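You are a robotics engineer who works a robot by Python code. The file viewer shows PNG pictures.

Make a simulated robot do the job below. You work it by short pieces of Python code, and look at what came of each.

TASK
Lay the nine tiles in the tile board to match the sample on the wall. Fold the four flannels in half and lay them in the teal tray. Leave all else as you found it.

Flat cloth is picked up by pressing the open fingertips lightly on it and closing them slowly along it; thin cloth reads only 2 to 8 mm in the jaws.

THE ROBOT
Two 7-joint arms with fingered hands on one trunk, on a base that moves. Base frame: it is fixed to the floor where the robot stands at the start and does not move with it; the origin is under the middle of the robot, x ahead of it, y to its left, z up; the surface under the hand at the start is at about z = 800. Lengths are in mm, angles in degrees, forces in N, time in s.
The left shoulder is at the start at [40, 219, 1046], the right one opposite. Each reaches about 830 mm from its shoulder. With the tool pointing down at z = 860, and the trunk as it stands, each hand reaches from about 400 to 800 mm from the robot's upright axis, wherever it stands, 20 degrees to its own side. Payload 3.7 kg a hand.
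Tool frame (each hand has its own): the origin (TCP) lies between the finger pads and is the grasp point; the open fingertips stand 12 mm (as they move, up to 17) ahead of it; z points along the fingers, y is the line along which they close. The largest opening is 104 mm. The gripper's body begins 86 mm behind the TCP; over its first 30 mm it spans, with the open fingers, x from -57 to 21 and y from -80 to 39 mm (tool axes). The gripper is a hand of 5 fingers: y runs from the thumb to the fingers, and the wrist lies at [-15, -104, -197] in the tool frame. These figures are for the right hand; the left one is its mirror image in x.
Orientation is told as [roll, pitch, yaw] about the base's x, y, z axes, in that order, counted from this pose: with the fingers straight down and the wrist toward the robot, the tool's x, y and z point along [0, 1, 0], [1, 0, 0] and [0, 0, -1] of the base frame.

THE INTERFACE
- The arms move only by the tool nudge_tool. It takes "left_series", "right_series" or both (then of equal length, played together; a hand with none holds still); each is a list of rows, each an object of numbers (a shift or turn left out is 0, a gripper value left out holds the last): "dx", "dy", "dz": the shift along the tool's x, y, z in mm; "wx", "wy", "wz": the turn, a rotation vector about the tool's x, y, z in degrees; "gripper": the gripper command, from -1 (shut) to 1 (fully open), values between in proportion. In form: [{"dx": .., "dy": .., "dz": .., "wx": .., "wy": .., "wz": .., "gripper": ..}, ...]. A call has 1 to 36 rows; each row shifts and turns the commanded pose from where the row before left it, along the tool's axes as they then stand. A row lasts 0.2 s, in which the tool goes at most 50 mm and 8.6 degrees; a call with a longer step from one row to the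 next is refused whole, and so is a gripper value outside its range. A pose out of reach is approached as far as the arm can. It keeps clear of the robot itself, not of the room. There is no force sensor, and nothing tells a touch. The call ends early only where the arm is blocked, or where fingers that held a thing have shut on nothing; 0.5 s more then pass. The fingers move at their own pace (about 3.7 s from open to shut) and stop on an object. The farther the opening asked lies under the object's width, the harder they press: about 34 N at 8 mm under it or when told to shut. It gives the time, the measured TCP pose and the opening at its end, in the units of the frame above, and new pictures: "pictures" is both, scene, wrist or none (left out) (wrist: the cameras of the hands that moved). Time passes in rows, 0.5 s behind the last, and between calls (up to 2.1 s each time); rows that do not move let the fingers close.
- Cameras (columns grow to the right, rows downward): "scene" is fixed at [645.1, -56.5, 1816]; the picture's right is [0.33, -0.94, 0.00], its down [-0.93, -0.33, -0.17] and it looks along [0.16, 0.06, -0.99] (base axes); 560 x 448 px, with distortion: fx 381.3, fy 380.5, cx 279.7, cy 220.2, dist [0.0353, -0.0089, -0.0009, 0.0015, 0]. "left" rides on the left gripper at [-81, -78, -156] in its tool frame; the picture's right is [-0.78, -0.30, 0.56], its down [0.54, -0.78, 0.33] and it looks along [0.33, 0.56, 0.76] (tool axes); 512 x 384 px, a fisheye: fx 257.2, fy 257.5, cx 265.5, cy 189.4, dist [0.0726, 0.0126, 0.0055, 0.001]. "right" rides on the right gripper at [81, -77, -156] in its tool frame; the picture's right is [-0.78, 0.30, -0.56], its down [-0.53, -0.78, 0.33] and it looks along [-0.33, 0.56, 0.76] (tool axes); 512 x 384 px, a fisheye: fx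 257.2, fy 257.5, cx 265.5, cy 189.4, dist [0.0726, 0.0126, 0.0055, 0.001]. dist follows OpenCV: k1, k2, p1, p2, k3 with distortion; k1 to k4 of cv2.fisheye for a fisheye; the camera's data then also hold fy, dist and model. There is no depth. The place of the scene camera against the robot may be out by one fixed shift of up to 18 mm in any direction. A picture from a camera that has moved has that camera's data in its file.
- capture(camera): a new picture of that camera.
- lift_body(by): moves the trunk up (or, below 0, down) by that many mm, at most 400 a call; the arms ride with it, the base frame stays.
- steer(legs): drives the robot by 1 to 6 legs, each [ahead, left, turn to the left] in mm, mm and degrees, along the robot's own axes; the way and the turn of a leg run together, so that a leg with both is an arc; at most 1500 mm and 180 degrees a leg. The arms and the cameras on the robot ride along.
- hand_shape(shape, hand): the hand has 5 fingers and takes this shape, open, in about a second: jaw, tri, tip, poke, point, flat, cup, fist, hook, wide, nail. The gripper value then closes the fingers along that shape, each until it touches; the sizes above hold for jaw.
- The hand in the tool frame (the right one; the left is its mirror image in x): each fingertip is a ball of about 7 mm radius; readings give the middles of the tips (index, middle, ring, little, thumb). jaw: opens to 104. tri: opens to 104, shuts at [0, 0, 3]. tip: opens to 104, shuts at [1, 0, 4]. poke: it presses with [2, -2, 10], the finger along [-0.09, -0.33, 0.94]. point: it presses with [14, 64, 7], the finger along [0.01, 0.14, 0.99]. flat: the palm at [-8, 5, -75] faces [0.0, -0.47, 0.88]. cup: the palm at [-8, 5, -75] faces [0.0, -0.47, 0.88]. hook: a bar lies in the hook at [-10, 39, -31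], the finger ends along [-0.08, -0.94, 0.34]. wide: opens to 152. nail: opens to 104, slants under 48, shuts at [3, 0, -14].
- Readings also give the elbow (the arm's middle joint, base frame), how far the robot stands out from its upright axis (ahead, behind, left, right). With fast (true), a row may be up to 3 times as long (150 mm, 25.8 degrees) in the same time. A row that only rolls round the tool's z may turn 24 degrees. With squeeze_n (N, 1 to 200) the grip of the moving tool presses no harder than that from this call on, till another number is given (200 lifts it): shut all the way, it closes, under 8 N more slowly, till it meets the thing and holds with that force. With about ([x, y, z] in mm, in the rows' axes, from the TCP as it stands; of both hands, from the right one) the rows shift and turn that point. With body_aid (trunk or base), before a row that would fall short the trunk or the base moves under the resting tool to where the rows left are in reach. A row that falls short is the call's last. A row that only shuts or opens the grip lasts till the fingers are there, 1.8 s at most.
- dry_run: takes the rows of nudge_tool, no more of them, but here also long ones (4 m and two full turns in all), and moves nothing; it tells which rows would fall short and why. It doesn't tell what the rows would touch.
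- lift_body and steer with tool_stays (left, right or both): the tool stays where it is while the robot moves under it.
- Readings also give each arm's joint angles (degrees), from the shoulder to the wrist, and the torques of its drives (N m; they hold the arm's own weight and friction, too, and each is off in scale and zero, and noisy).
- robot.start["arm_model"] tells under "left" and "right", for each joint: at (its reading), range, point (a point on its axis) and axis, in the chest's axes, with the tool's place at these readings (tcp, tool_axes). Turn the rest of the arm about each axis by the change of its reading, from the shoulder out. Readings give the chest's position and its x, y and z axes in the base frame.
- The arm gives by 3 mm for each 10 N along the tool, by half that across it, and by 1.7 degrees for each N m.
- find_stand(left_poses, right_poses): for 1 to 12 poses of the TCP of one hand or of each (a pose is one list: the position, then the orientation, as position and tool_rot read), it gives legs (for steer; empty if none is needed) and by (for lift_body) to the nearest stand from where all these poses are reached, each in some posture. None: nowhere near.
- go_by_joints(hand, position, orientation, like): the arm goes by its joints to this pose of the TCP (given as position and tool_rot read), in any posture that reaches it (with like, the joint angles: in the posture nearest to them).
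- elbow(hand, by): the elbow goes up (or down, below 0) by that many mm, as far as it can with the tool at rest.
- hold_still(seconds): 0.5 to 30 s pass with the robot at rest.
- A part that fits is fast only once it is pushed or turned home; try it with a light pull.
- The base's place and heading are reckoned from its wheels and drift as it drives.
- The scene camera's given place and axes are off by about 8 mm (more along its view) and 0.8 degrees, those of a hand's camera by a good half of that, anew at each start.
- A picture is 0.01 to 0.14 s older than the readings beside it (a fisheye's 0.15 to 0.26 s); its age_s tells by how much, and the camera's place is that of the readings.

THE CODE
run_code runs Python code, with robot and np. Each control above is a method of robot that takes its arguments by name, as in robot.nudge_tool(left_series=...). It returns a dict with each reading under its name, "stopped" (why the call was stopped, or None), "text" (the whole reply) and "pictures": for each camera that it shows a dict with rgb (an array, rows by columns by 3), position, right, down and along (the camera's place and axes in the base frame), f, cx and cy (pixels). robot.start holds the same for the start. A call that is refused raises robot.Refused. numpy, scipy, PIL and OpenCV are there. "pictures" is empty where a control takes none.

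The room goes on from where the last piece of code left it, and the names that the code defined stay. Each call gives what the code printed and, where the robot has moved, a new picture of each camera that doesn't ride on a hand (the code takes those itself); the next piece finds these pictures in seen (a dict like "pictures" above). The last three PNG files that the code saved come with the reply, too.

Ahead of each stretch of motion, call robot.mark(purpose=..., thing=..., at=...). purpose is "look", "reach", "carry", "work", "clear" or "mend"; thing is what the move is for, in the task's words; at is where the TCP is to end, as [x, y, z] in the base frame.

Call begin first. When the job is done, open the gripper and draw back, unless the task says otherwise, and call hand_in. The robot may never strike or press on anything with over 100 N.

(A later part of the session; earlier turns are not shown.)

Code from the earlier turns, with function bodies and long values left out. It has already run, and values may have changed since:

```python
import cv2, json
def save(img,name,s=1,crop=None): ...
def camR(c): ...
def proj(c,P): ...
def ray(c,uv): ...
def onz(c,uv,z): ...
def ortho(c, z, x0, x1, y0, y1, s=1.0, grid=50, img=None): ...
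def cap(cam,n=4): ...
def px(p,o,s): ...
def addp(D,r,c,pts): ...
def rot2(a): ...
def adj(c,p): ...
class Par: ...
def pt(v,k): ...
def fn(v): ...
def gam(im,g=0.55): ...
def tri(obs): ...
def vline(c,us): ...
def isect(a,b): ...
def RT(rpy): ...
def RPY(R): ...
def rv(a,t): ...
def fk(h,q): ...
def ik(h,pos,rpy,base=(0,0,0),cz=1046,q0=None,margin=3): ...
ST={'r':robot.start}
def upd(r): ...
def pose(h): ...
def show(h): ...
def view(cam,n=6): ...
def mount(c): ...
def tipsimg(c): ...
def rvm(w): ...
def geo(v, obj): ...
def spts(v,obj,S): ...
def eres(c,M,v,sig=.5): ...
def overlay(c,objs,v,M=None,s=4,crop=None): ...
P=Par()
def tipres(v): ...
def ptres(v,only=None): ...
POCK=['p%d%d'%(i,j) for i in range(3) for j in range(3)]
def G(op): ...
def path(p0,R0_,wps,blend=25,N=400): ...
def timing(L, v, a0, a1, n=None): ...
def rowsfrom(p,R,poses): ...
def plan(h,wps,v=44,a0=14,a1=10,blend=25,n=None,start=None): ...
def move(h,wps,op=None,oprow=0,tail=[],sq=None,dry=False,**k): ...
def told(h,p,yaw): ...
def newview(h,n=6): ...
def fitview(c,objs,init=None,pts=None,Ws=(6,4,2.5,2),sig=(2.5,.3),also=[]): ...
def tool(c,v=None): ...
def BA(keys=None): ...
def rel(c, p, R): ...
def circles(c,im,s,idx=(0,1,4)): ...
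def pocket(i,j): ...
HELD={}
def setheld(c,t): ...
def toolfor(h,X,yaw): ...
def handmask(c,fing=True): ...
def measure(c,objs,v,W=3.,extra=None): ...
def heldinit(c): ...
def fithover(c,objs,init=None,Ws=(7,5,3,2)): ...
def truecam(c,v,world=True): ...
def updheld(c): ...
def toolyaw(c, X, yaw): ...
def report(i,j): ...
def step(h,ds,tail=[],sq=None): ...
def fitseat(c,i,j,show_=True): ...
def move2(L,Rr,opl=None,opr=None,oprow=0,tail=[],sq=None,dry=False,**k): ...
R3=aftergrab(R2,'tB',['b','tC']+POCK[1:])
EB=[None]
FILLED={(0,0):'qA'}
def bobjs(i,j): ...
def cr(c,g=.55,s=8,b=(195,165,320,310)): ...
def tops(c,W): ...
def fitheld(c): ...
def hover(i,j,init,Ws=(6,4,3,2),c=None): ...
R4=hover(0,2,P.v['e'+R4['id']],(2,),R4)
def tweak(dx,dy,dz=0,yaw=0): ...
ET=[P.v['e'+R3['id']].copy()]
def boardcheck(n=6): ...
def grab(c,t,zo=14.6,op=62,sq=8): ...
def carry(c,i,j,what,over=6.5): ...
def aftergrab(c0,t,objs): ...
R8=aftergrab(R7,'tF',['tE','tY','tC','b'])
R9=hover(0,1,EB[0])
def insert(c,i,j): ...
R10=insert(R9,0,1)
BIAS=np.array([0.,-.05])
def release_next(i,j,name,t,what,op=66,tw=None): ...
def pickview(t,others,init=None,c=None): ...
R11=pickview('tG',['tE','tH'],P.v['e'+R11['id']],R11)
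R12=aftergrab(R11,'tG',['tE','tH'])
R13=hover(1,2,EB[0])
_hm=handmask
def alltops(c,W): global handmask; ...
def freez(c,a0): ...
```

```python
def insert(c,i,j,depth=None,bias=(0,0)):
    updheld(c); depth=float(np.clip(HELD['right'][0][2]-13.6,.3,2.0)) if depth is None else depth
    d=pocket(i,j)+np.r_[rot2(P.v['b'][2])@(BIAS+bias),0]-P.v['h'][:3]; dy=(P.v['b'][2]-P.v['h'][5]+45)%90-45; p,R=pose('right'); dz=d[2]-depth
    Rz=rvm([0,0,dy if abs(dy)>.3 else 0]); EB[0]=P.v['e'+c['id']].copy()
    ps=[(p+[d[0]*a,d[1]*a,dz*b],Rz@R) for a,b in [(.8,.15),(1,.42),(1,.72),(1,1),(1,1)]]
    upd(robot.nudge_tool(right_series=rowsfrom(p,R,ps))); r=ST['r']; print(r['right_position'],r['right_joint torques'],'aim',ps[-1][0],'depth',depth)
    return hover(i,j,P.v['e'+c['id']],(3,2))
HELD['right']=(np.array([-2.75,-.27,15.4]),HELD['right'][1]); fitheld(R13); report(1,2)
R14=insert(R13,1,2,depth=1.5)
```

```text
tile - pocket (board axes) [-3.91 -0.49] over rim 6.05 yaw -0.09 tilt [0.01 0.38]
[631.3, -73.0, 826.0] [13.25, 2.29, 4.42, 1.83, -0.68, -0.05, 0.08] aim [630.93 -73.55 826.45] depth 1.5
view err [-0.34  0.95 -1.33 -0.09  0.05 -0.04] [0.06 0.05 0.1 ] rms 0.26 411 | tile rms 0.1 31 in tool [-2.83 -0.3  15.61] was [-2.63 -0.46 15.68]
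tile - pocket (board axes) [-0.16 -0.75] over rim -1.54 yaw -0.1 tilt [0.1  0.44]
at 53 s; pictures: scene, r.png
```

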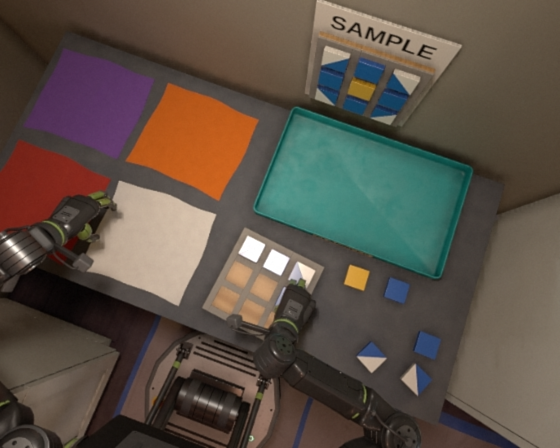

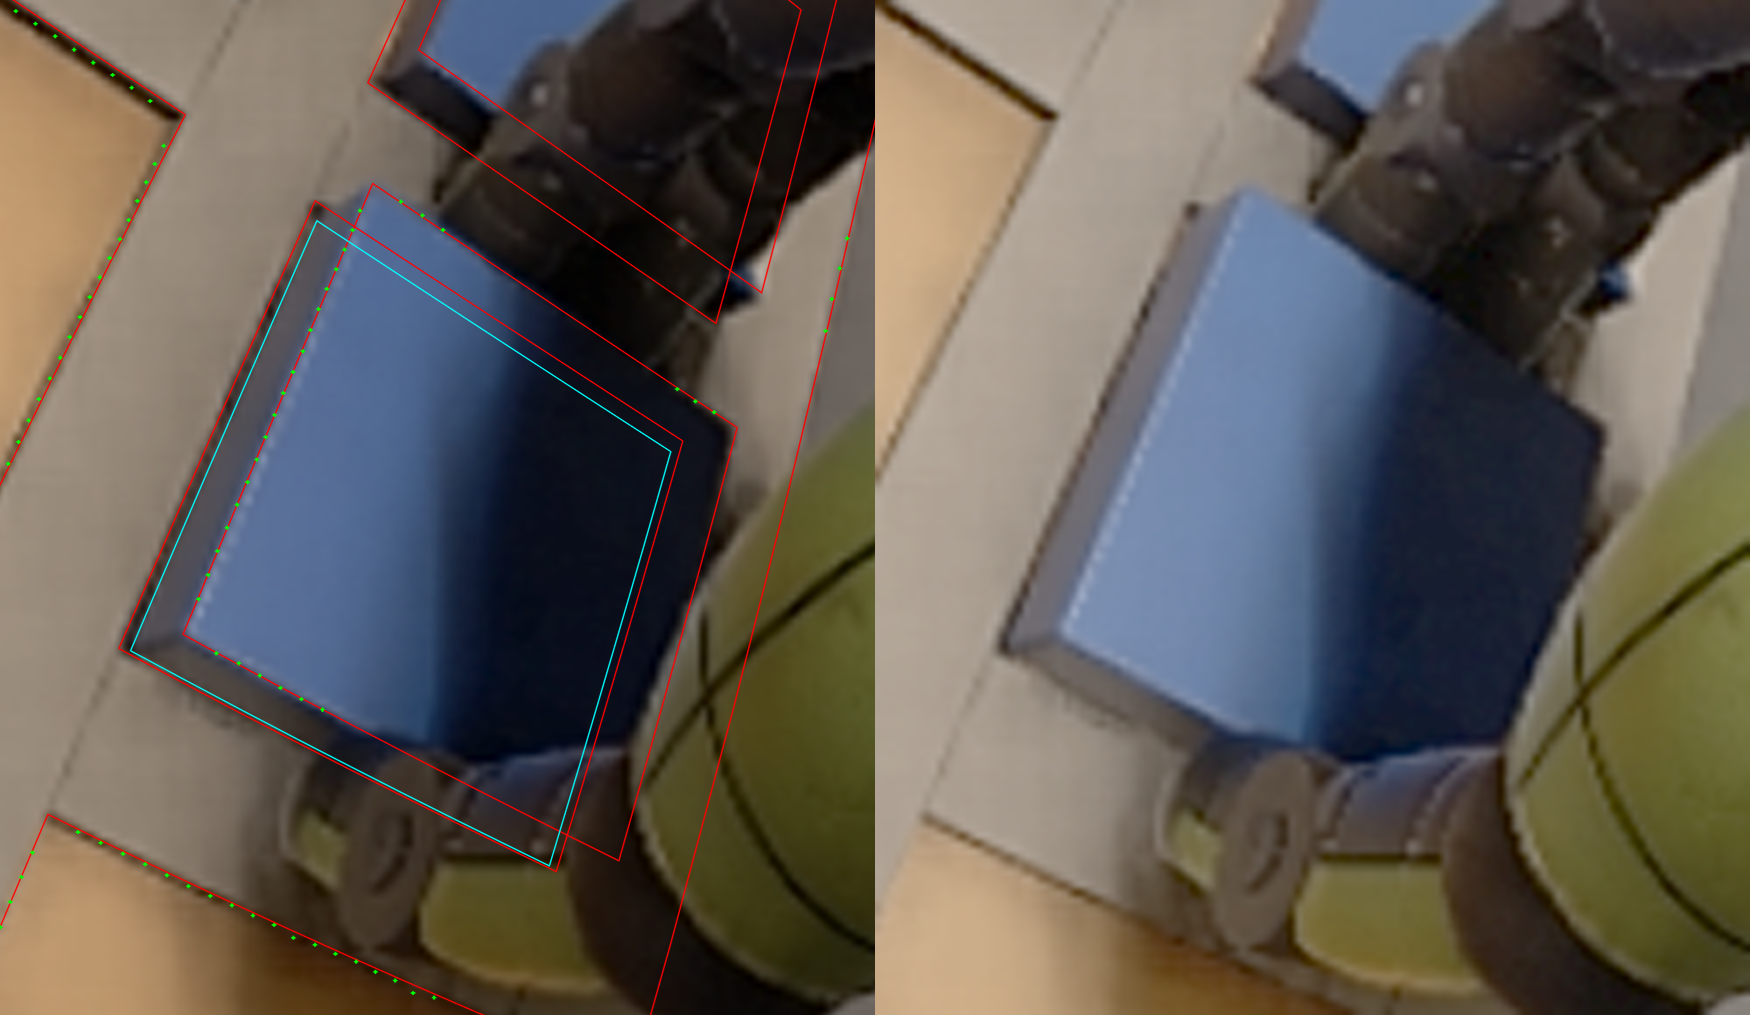

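```python
ET[0]=np.array([-.7,0,-1.0,0,0,0.])
release_next(1,2,'qG','tY','yellow tile',tw=[.45,.35,-.4])
R15=pickview('tY',['tE','b'])
def seatcheck(c,names):
    for n in names:
        i,j=[k for k,x in FILLED.items() if x==n][0]
        P.add('h',np.r_[pocket(i,j)-[0,0,2.9],0,0,P.v['b'][2]],[.8,.8,2,3,3,1.5])
        for W in (3,2):
            Mh=[(o,S[S[:,2]==0],U[S[:,2]==0],N[S[:,2]==0],Wt[S[:,2]==0]) for o,S,U,N,Wt in measure(c,['h'],P.v,W)];P.solve(lambda v:eres(c,Mh,v,.4),['h'],loss='soft_l1',fs=1)
        print(n,end=' ');report(i,j)
save(gam(R15['rgb'],.7),'r.png',5,(0,0,260,300))
seatcheck(R15,['qB','qF','qG'])
```

```text
right t 56.7 [744.4, -220.1, 838.7] [0.1, 0.3, 1.1] open 66.7 
  tips [[9.3, 40.2, 4.6], [-8.9, 39.9, 4.0], [-24.8, -6.3, -54.9], [-36.6, -7.7, -62.8], [-0.1, -41.2, 3.0]] 
  q [67.8, 54.8, -61.2, 99.3, -124.0, 73.3, -139.9] tq [13.73, 3.78, 5.11, 1.33, -0.38, -0.46, 0.05] elb [407.6, -407.9, 980.0]
err [-0.16 -0.53 -0.34  0.   -0.01 -0.04] rms 0.22 tY [ 744.09 -219.79    0.88] in tool [ 1.42 -1.31 43.  ]
qB tile - pocket (board axes) [1.53 0.03] over rim -4.66 yaw 0.07 tilt [ 0.52 -0.48]
qF tile - pocket (board axes) [-0.79  0.11] over rim -3.46 yaw -0.36 tilt [-0.64 -0.42]
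qG tile - pocket (board axes) [-0.1   0.19] over rim -2.53 yaw 0.69 tilt [-0.97 -1.18]
at 57 s; pictures: scene, p.png, r.png
```

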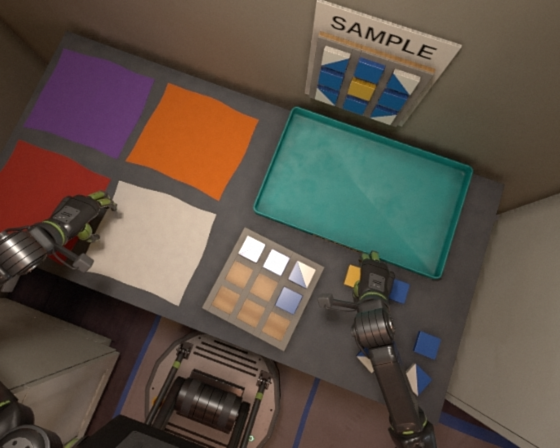

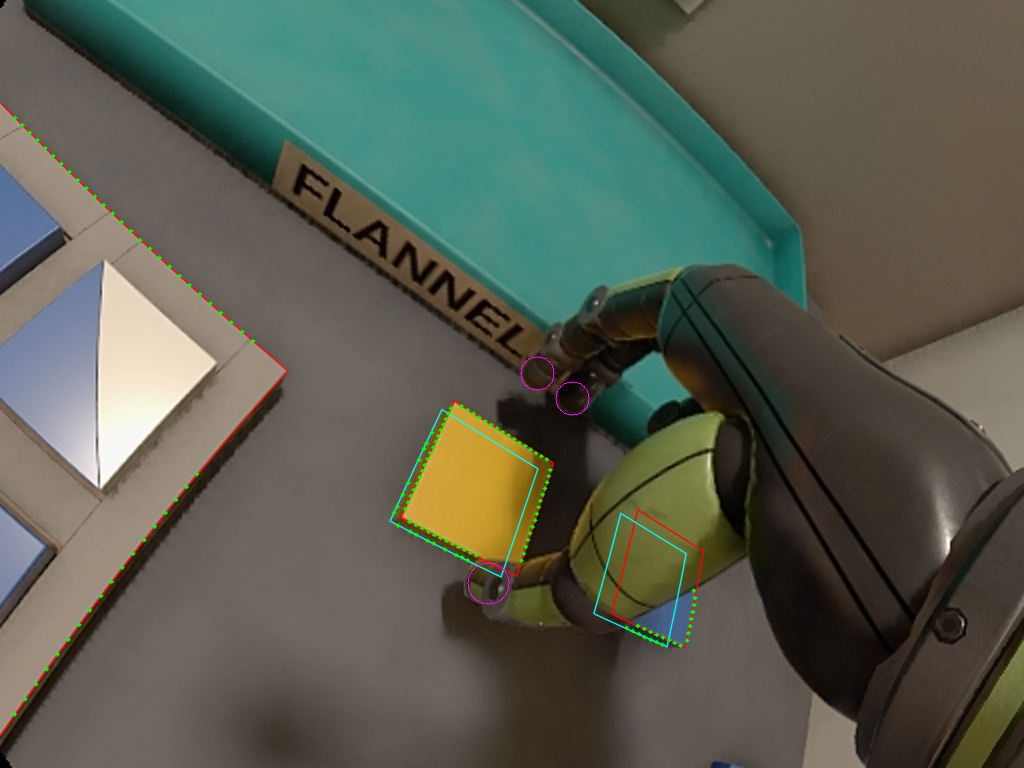

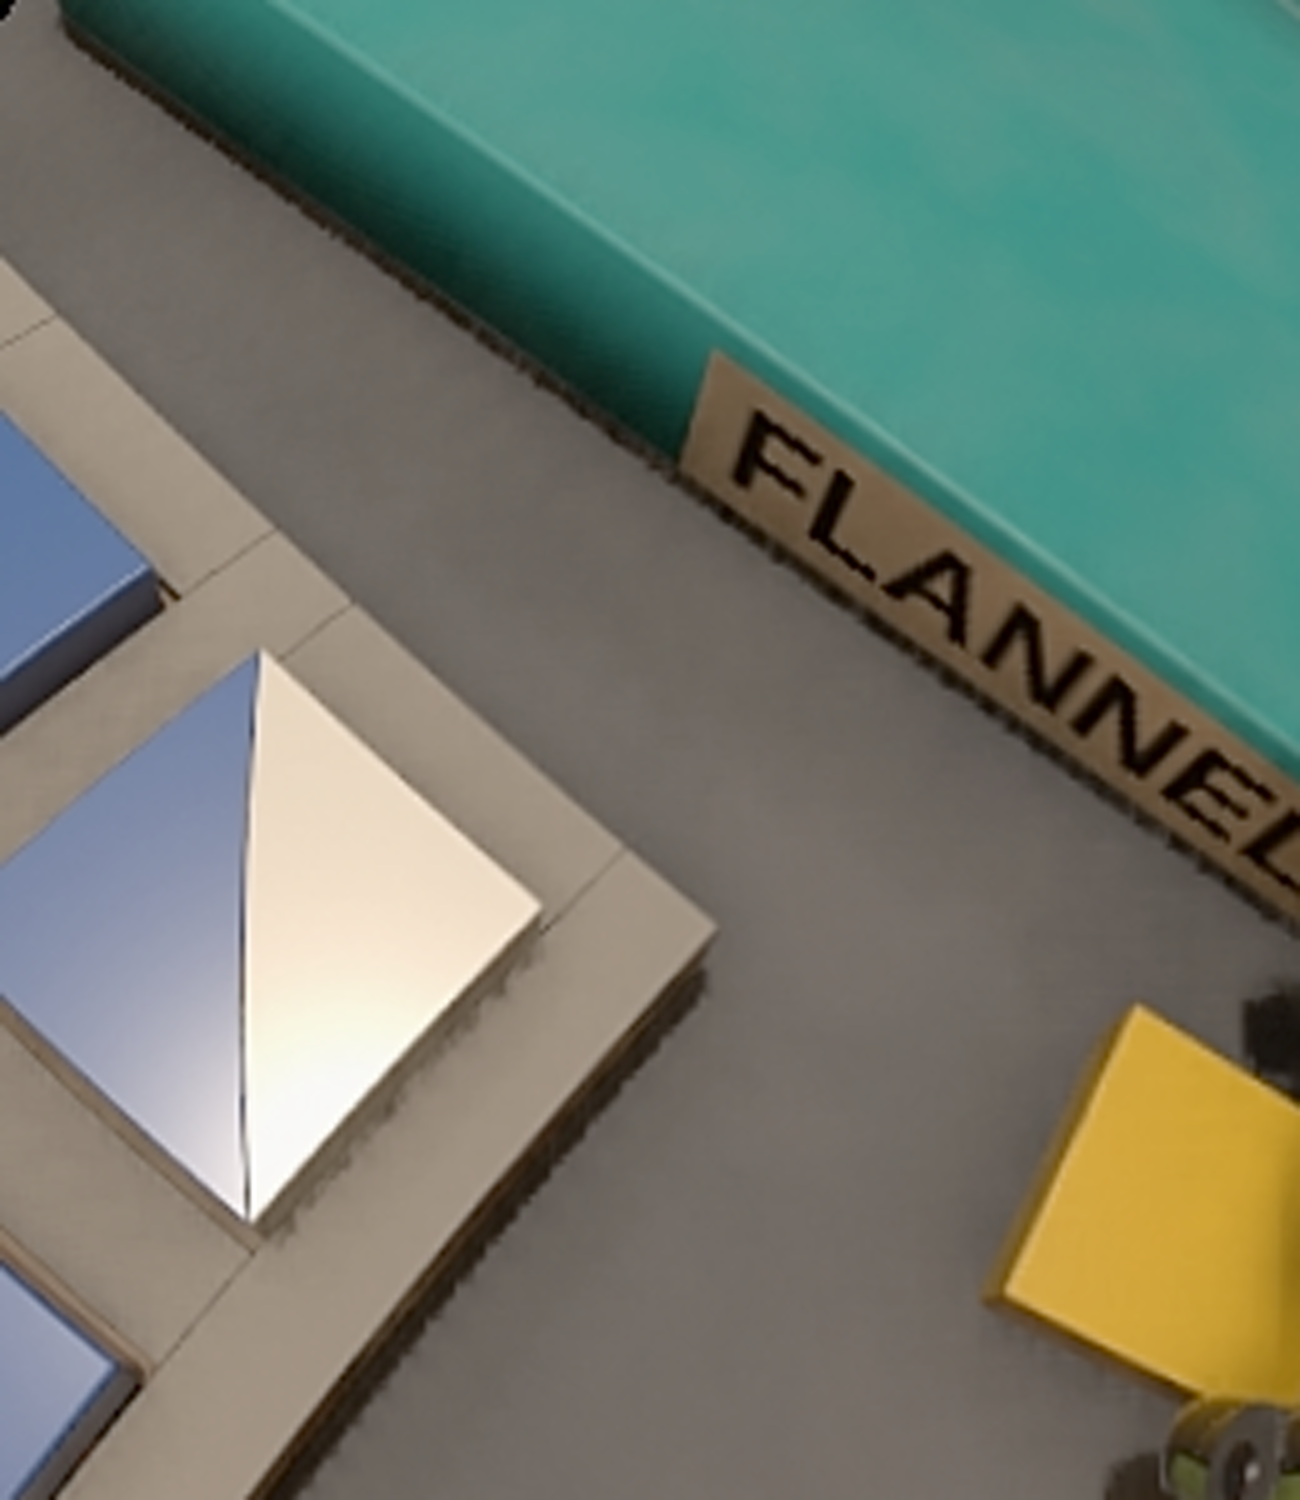

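```python
print(onz(truecam(R15,P.v),[px((275,185),(0,0),2),px((505,358),(0,0),2)],P.v['zt'][0]+2))
assert grab(R15,'tY',zo=15.2); R16=aftergrab(R15,'tY',['tE','b'])
carry(R16,1,1,'yellow tile to the centre pocket'); R17=hover(1,1,EB[0])
```

```text
[[ 814.32  -78.26  799.47]
 [ 809.74 -209.05  799.47]]
grip [742.9, -218.7, 810.6] aim [ 742.92 -218.63  810.91] open 45.8 [14.29, 3.64, 5.27, 1.97, -0.29, -0.26, 0.07]
err [-0.02 -0.6  -1.    0.01  0.01 -0.05] tile [ 744.24 -219.94  797.      0.07    0.33    0.68] in tool [-0.05  0.19 14.72] rms 0.14 34
right t 62.6 [639.0, -4.5, 831.6] [-0.6, 0.6, -6.5] open 45.8 
  tips [[9.2, 29.3, 3.9], [-8.6, 28.7, 4.0], [-25.1, -3.8, -66.1], [-37.3, -4.5, -71.6], [1.2, -33.0, 2.8]] 
  q [78.3, 29.2, -80.1, 118.3, -134.0, 99.7, -91.9] tq [14.58, 1.11, 4.96, 1.15, -0.69, 0.1, 0.07] elb [503.0, -295.8, 991.1]
aim [638.92  -5.13 833.49] [-0.06  0.28 -6.79]
view err [-0.15  1.81 -1.22 -0.05  0.03 -0.07] [0.07 0.05 0.07] rms 0.22 325 | tile rms 0.11 33 in tool [ 0.09 -0.58 14.87] was [-0.05  0.19 14.72]
tile - pocket (board axes) [-1.39  0.43] over rim 4.93 yaw -0.57 tilt [-0.64  0.78]
at 63 s; pictures: scene, g.png, r.png
```

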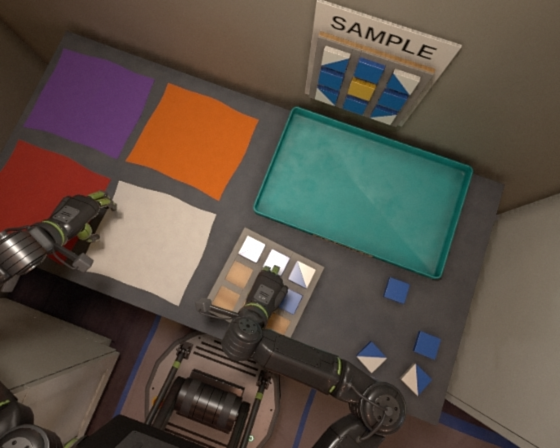

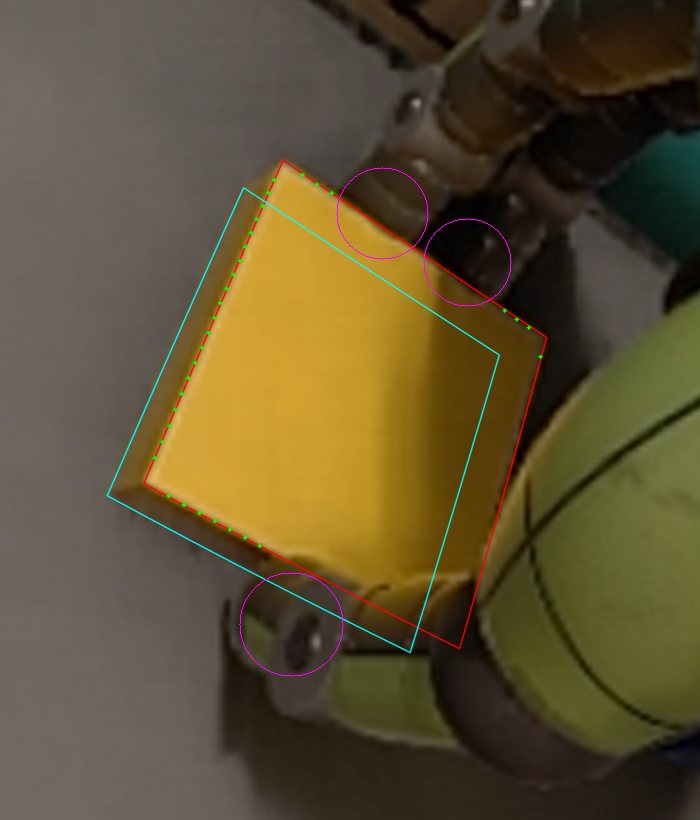

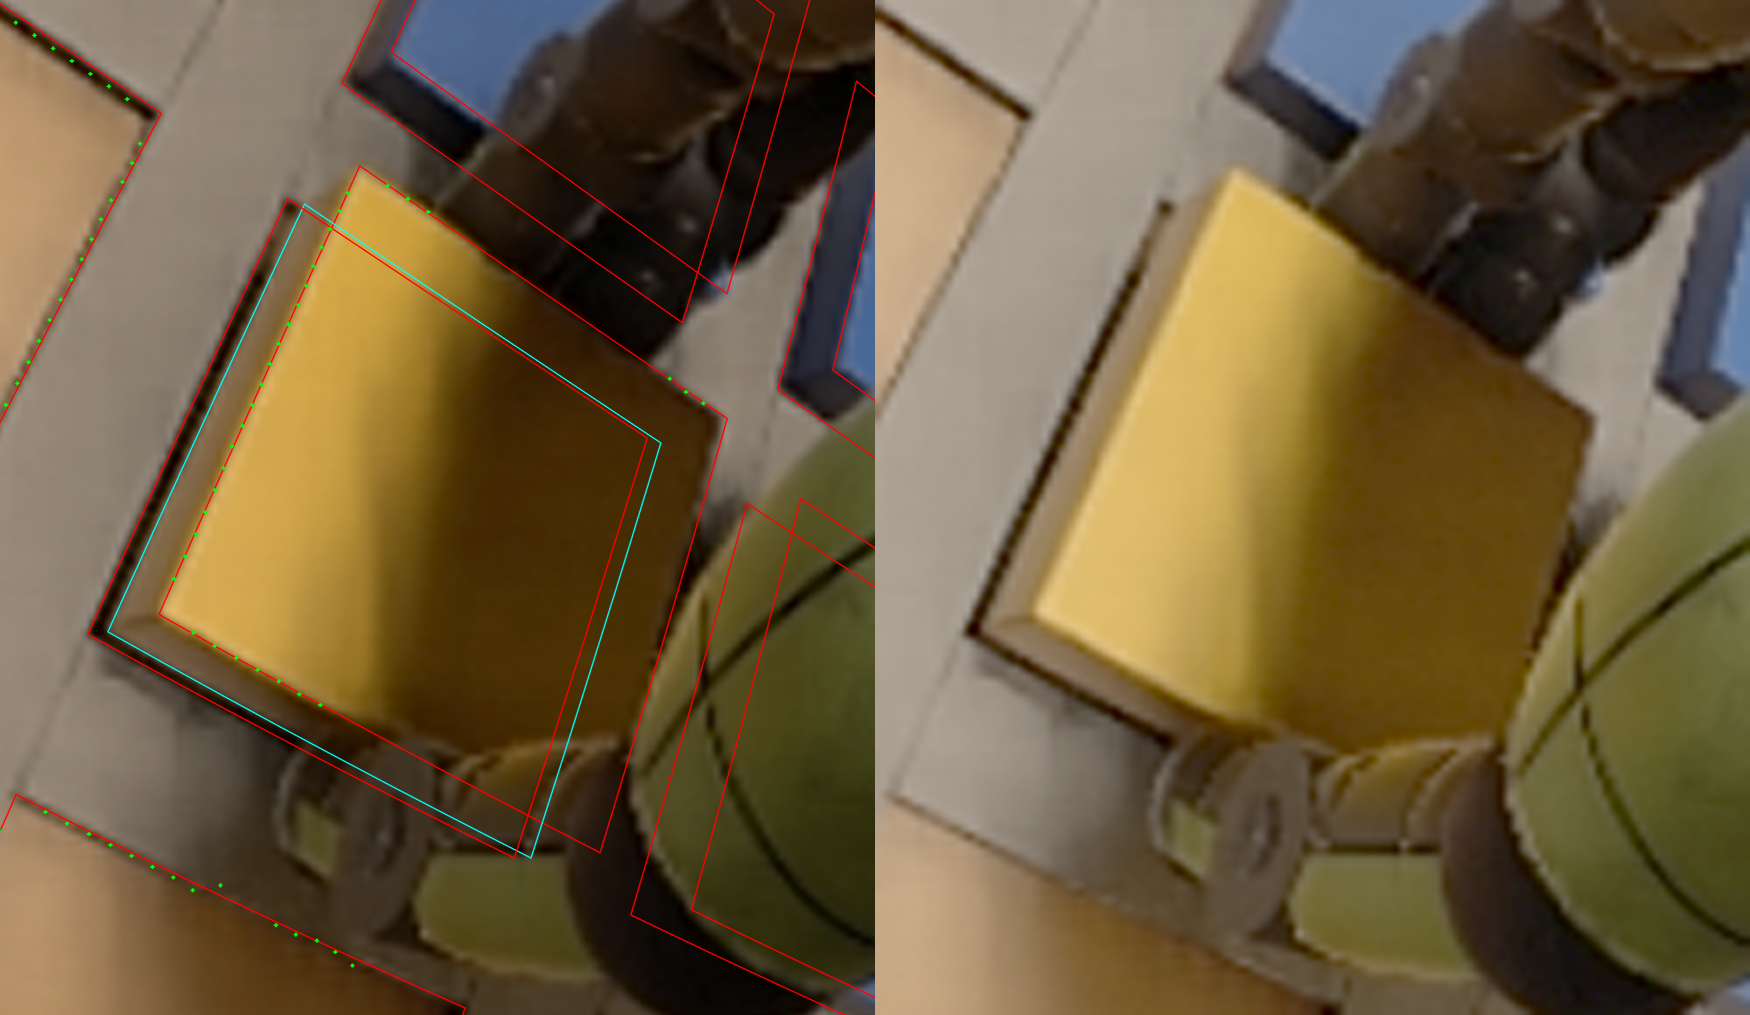

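```python
BIAS=np.array([.1,.2])
R18=insert(R17,1,1)
```

```text
[640.8, -4.6, 825.9] [14.45, 1.32, 4.72, 1.4, -0.73, 0.05, 0.08] aim [640.45  -4.91 825.4 ] depth 1.2718933009569362
view err [-0.18  1.98 -0.34 -0.03  0.02 -0.06] [0.06 0.05 0.07] rms 0.22 325 | tile rms 0.12 32 in tool [-0.24 -0.17 15.07] was [ 0.09 -0.58 14.87]
tile - pocket (board axes) [0.88 0.45] over rim -0.1 yaw -0.57 tilt [-0.15  0.71]
at 64 s; pictures: scene, r.png
```

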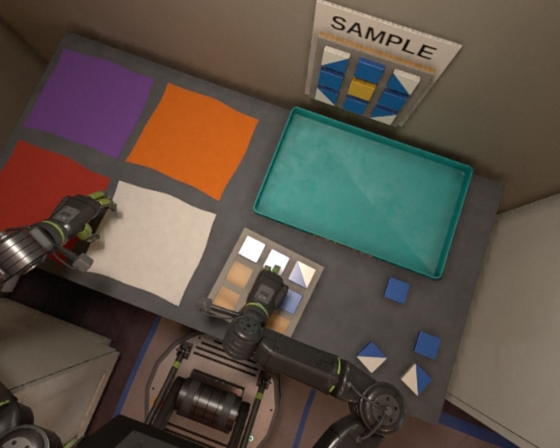

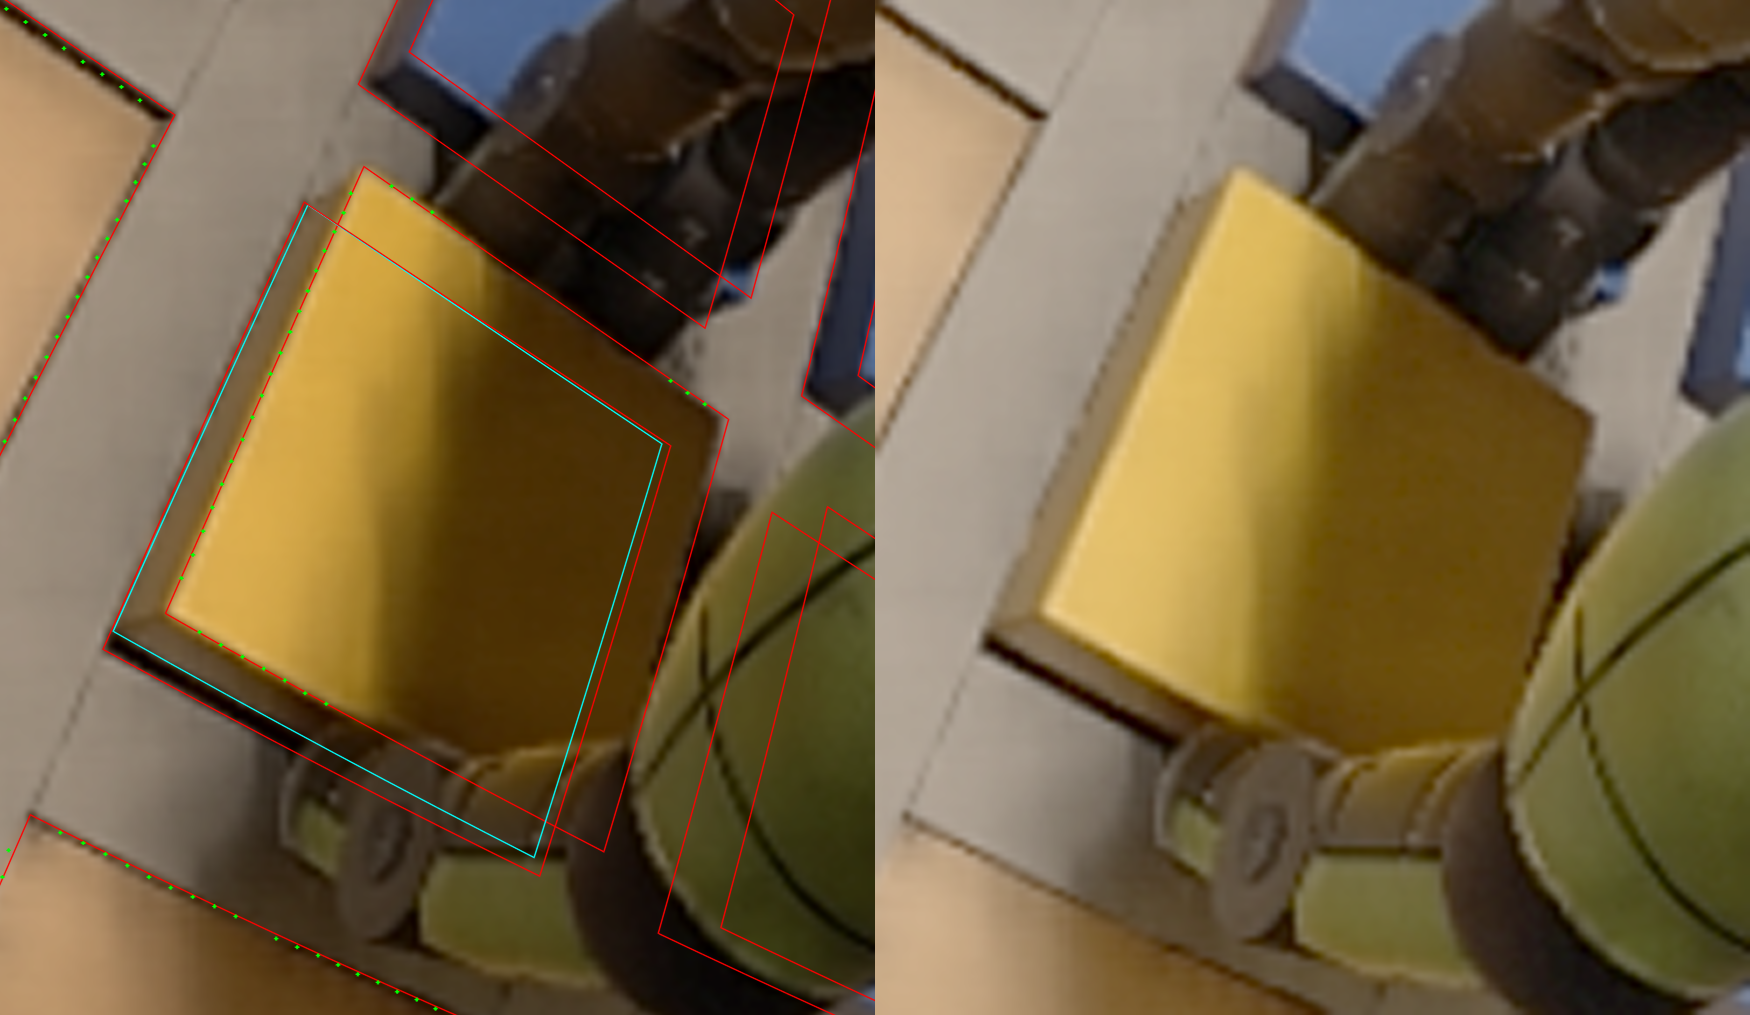

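```python
def tweak(dx,dy,dz=0,yaw=0):
    p,R=pose('right'); d=np.r_[rot2(P.v['b'][2])@[dx,dy],dz]
    upd(robot.nudge_tool(right_series=rowsfrom(p,R,[(p+d,rvm([0,0,yaw])@R)])+[{}])); r=ST['r']; print(r['right_position'],r['right_joint torques'])
tweak(-.95,-.5,-.3,.4); R19=hover(1,1,P.v['e'+R18['id']],(3,2))
```

```text
[639.7, -5.0, 825.6] [14.2, 1.18, 4.69, 1.52, -0.65, 0.2, 0.07]
view err [ 0.47  2.38 -1.41 -0.06  0.03 -0.03] [0.07 0.05 0.07] rms 0.22 322 | tile rms 0.11 32 in tool [-0.51 -0.18 15.02] was [ 0.09 -0.58 14.87]
tile - pocket (board axes) [0.43 0.1 ] over rim -1.41 yaw 0.14 tilt [-0.32  0.59]
at 64 s; pictures: scene, r.png
```

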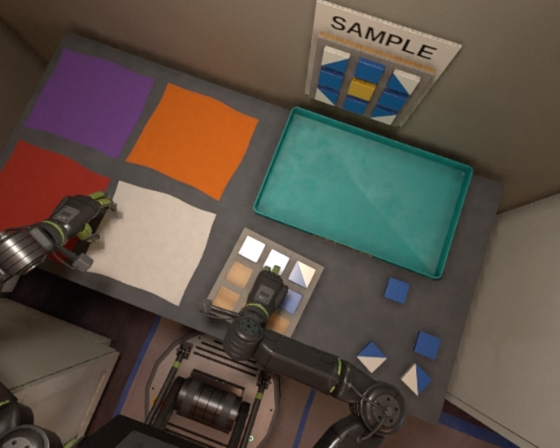

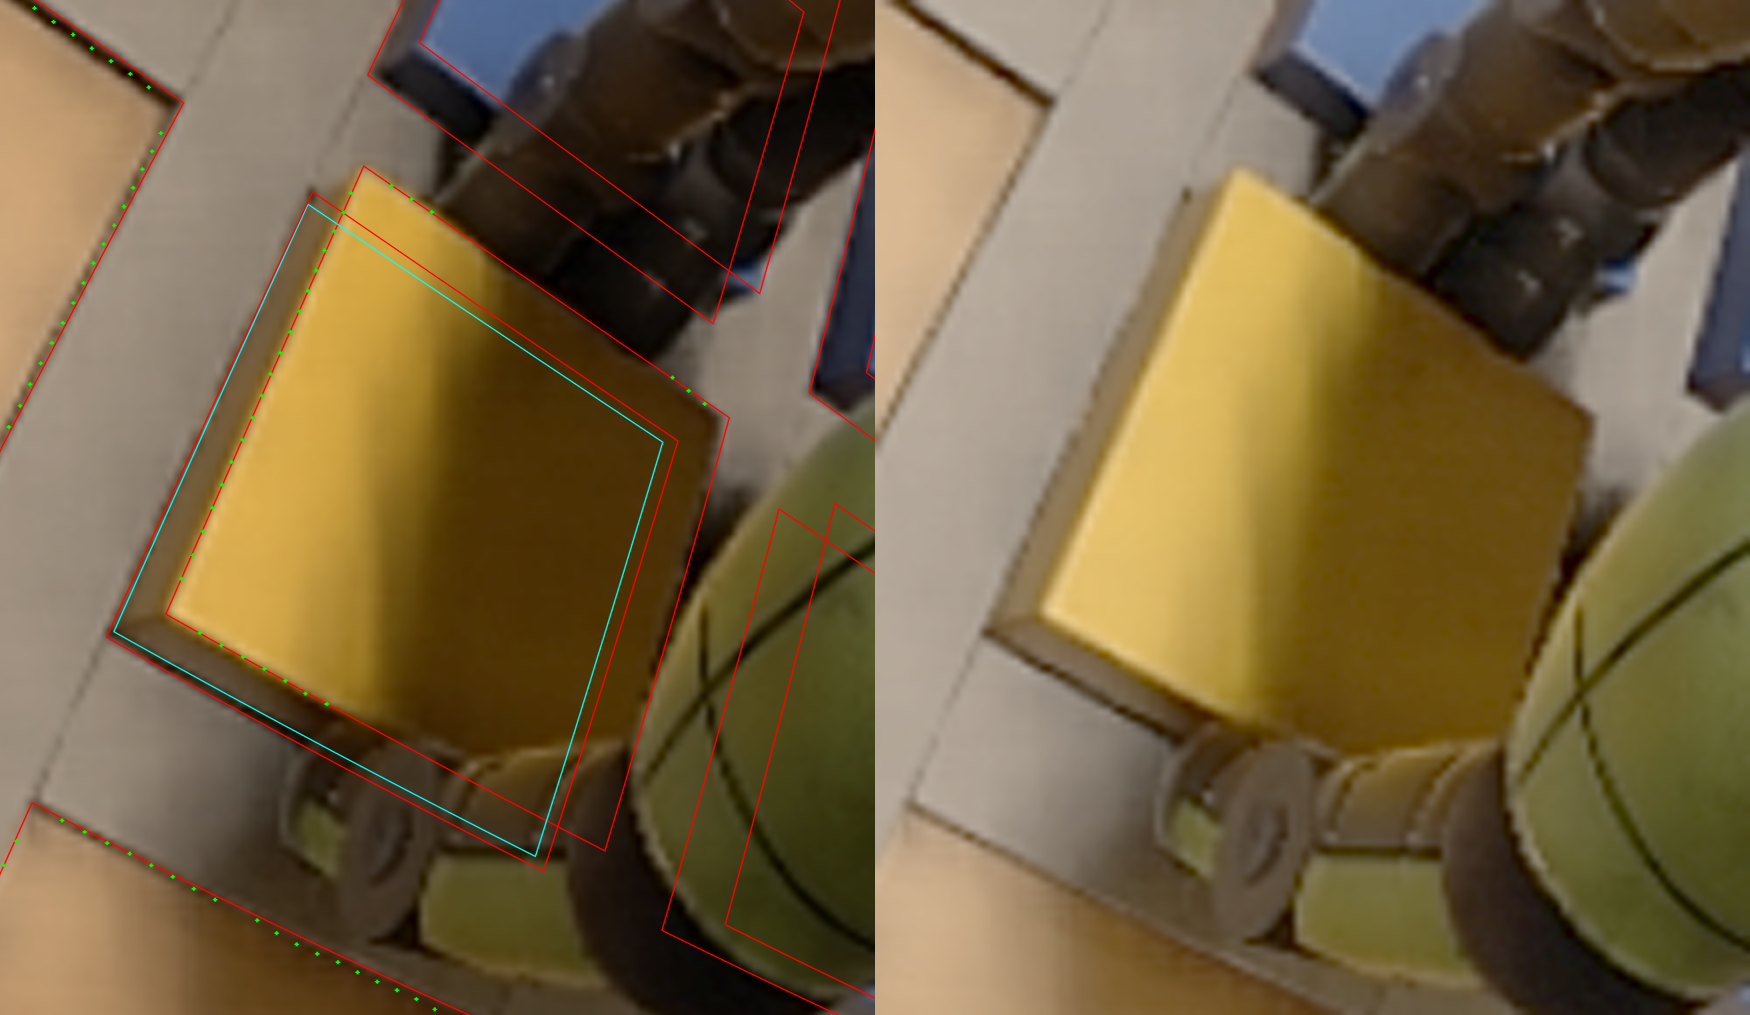

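```python
BIAS=np.array([-.1,.05])
release_next(1,1,'qY','tE','blue tile by the tray',op=62)
R20=pickview('tE',['tH','b','tC'])
```

```text
right t 69.0 [748.0, -322.9, 837.4] [0.0, 0.5, 0.3] open 61.4 
  tips [[9.1, 37.5, 4.2], [-9.5, 38.0, 3.8], [-24.8, -7.0, -56.7], [-36.2, -8.2, -61.9], [0.1, -38.5, 3.1]] 
  q [75.2, 65.1, -71.6, 90.3, -111.9, 61.7, -153.1] tq [13.47, 2.65, 5.31, 0.87, -0.24, -0.42, 0.1] elb [369.1, -439.1, 1012.8]
err [-0.94 -1.33  0.64 -0.   -0.   -0.04] rms 0.19 tE [ 747.61 -324.73   -0.33] in tool [ 0.15 -0.48 42.68]
at 69 s; pictures: scene, p.png
```

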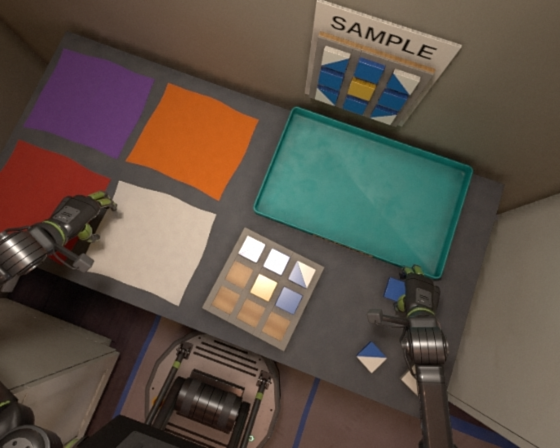

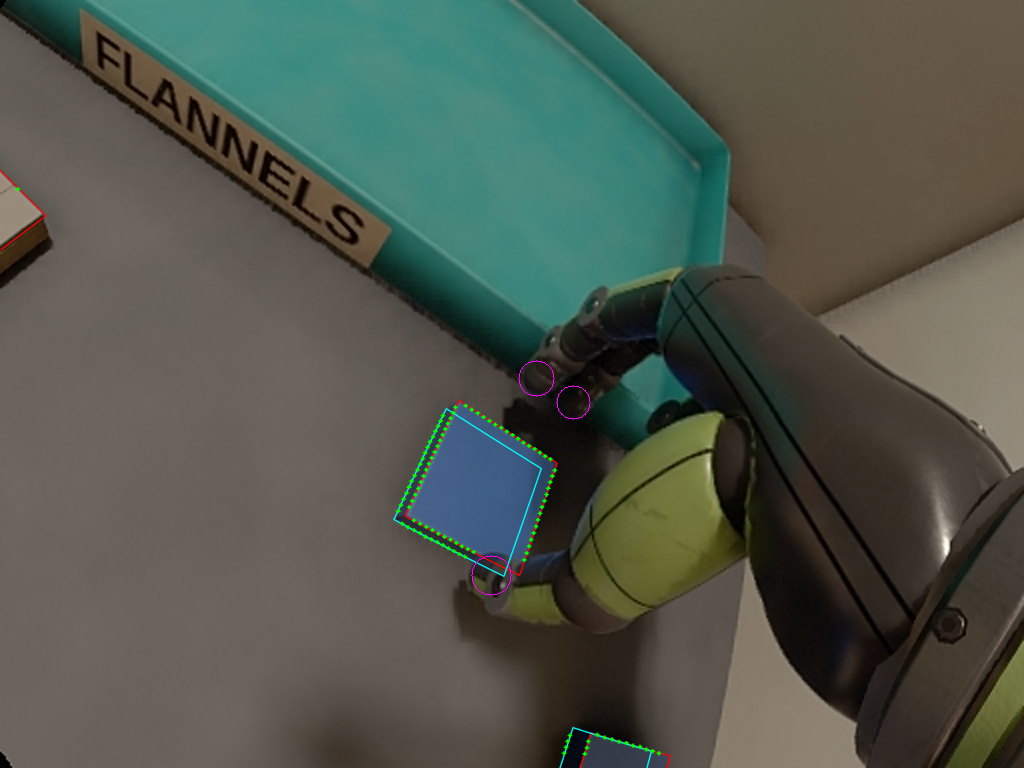

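```python
def carry(c,i,j,what,over=6.5):
    X=pocket(i,j)+[0,0,over]
    p0,R0_=tool(c); tR=rvm([0,0,(P.v['b'][2]-P.v['h'][5])])@R0_; tR=RT([0,0,RPY(tR)[2]]); tp=X-tR@HELD['right'][0]
    e=EB[0]+P.v['aright']; w=(tp-e[:3],rvm(e[3:]).T@tR)
    p,R=pose('right'); zc=w[0][2]+24
    d=(w[0]-p)[:2]; d/=np.linalg.norm(d)
    rows=plan('right',[(np.r_[p[:2]+d*3,zc],R),(np.r_[w[0][:2]-d*2,zc],w[1]),w],blend=20,a0=8,a1=5,v=44)+[{}]
    t=robot.dry_run(right_series=rows)['text']; assert 'every row is in reach' in t,t
    robot.mark(purpose='carry',thing=what,at=[float(round(x)) for x in w[0]-[0,0,9]])
    upd(robot.nudge_tool(right_series=rows)); show('right'); print('aim',w[0],RPY(w[1]))
assert grab(R20,'tE',zo=15.6,op=61); R21=aftergrab(R20,'tE',['tH','b'])
carry(R21,1,0,'blue tile to the middle left pocket'); R22=hover(1,0,EB[0])
save(overlay(R22,['b','h']+POCK,P.v,R22['M'],3),'p.png')
```

```text
grip [746.7, -322.8, 810.4] aim [ 747.23 -322.75  810.32] open 46.0 [13.37, 3.8, 5.64, 1.16, -0.18, -0.43, 0.09]
err [-0.48 -0.96  0.13  0.03 -0.04 -0.03] tile [ 748.41 -325.35  797.2    -0.      0.21   -0.42] in tool [-0.94  1.01 15.44] rms 0.14 33
right t 76.2 [648.4, 66.8, 832.8] [-0.1, 0.3, -6.6] open 46.5 
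  tips [[9.1, 29.8, 3.7], [-9.6, 30.3, 3.8], [-26.0, -3.9, -64.8], [-36.7, -4.8, -71.2], [-0.4, -33.2, 2.6]] 
  q [82.2, 16.4, -84.6, 108.3, -133.1, 99.0, -86.9] tq [15.32, 0.55, 4.97, 0.81, -0.68, 0.09, 0.04] elb [529.0, -229.0, 1005.8]
aim [647.65  66.79 833.75] [ 0.    0.28 -6.7 ]
view err [-0.81  2.58  0.94  0.01 -1.44  0.17] [0.19 0.12 0.47] rms 0.29 187 | tile rms 0.13 32 in tool [-1.34  0.71 15.91] was [-0.94  1.01 15.44]
tile - pocket (board axes) [0.09 0.42] over rim 7.26 yaw -0.25 tilt [ 0.42 -0.35]
at 76 s; pictures: scene, g.png, r.png, p.png
```

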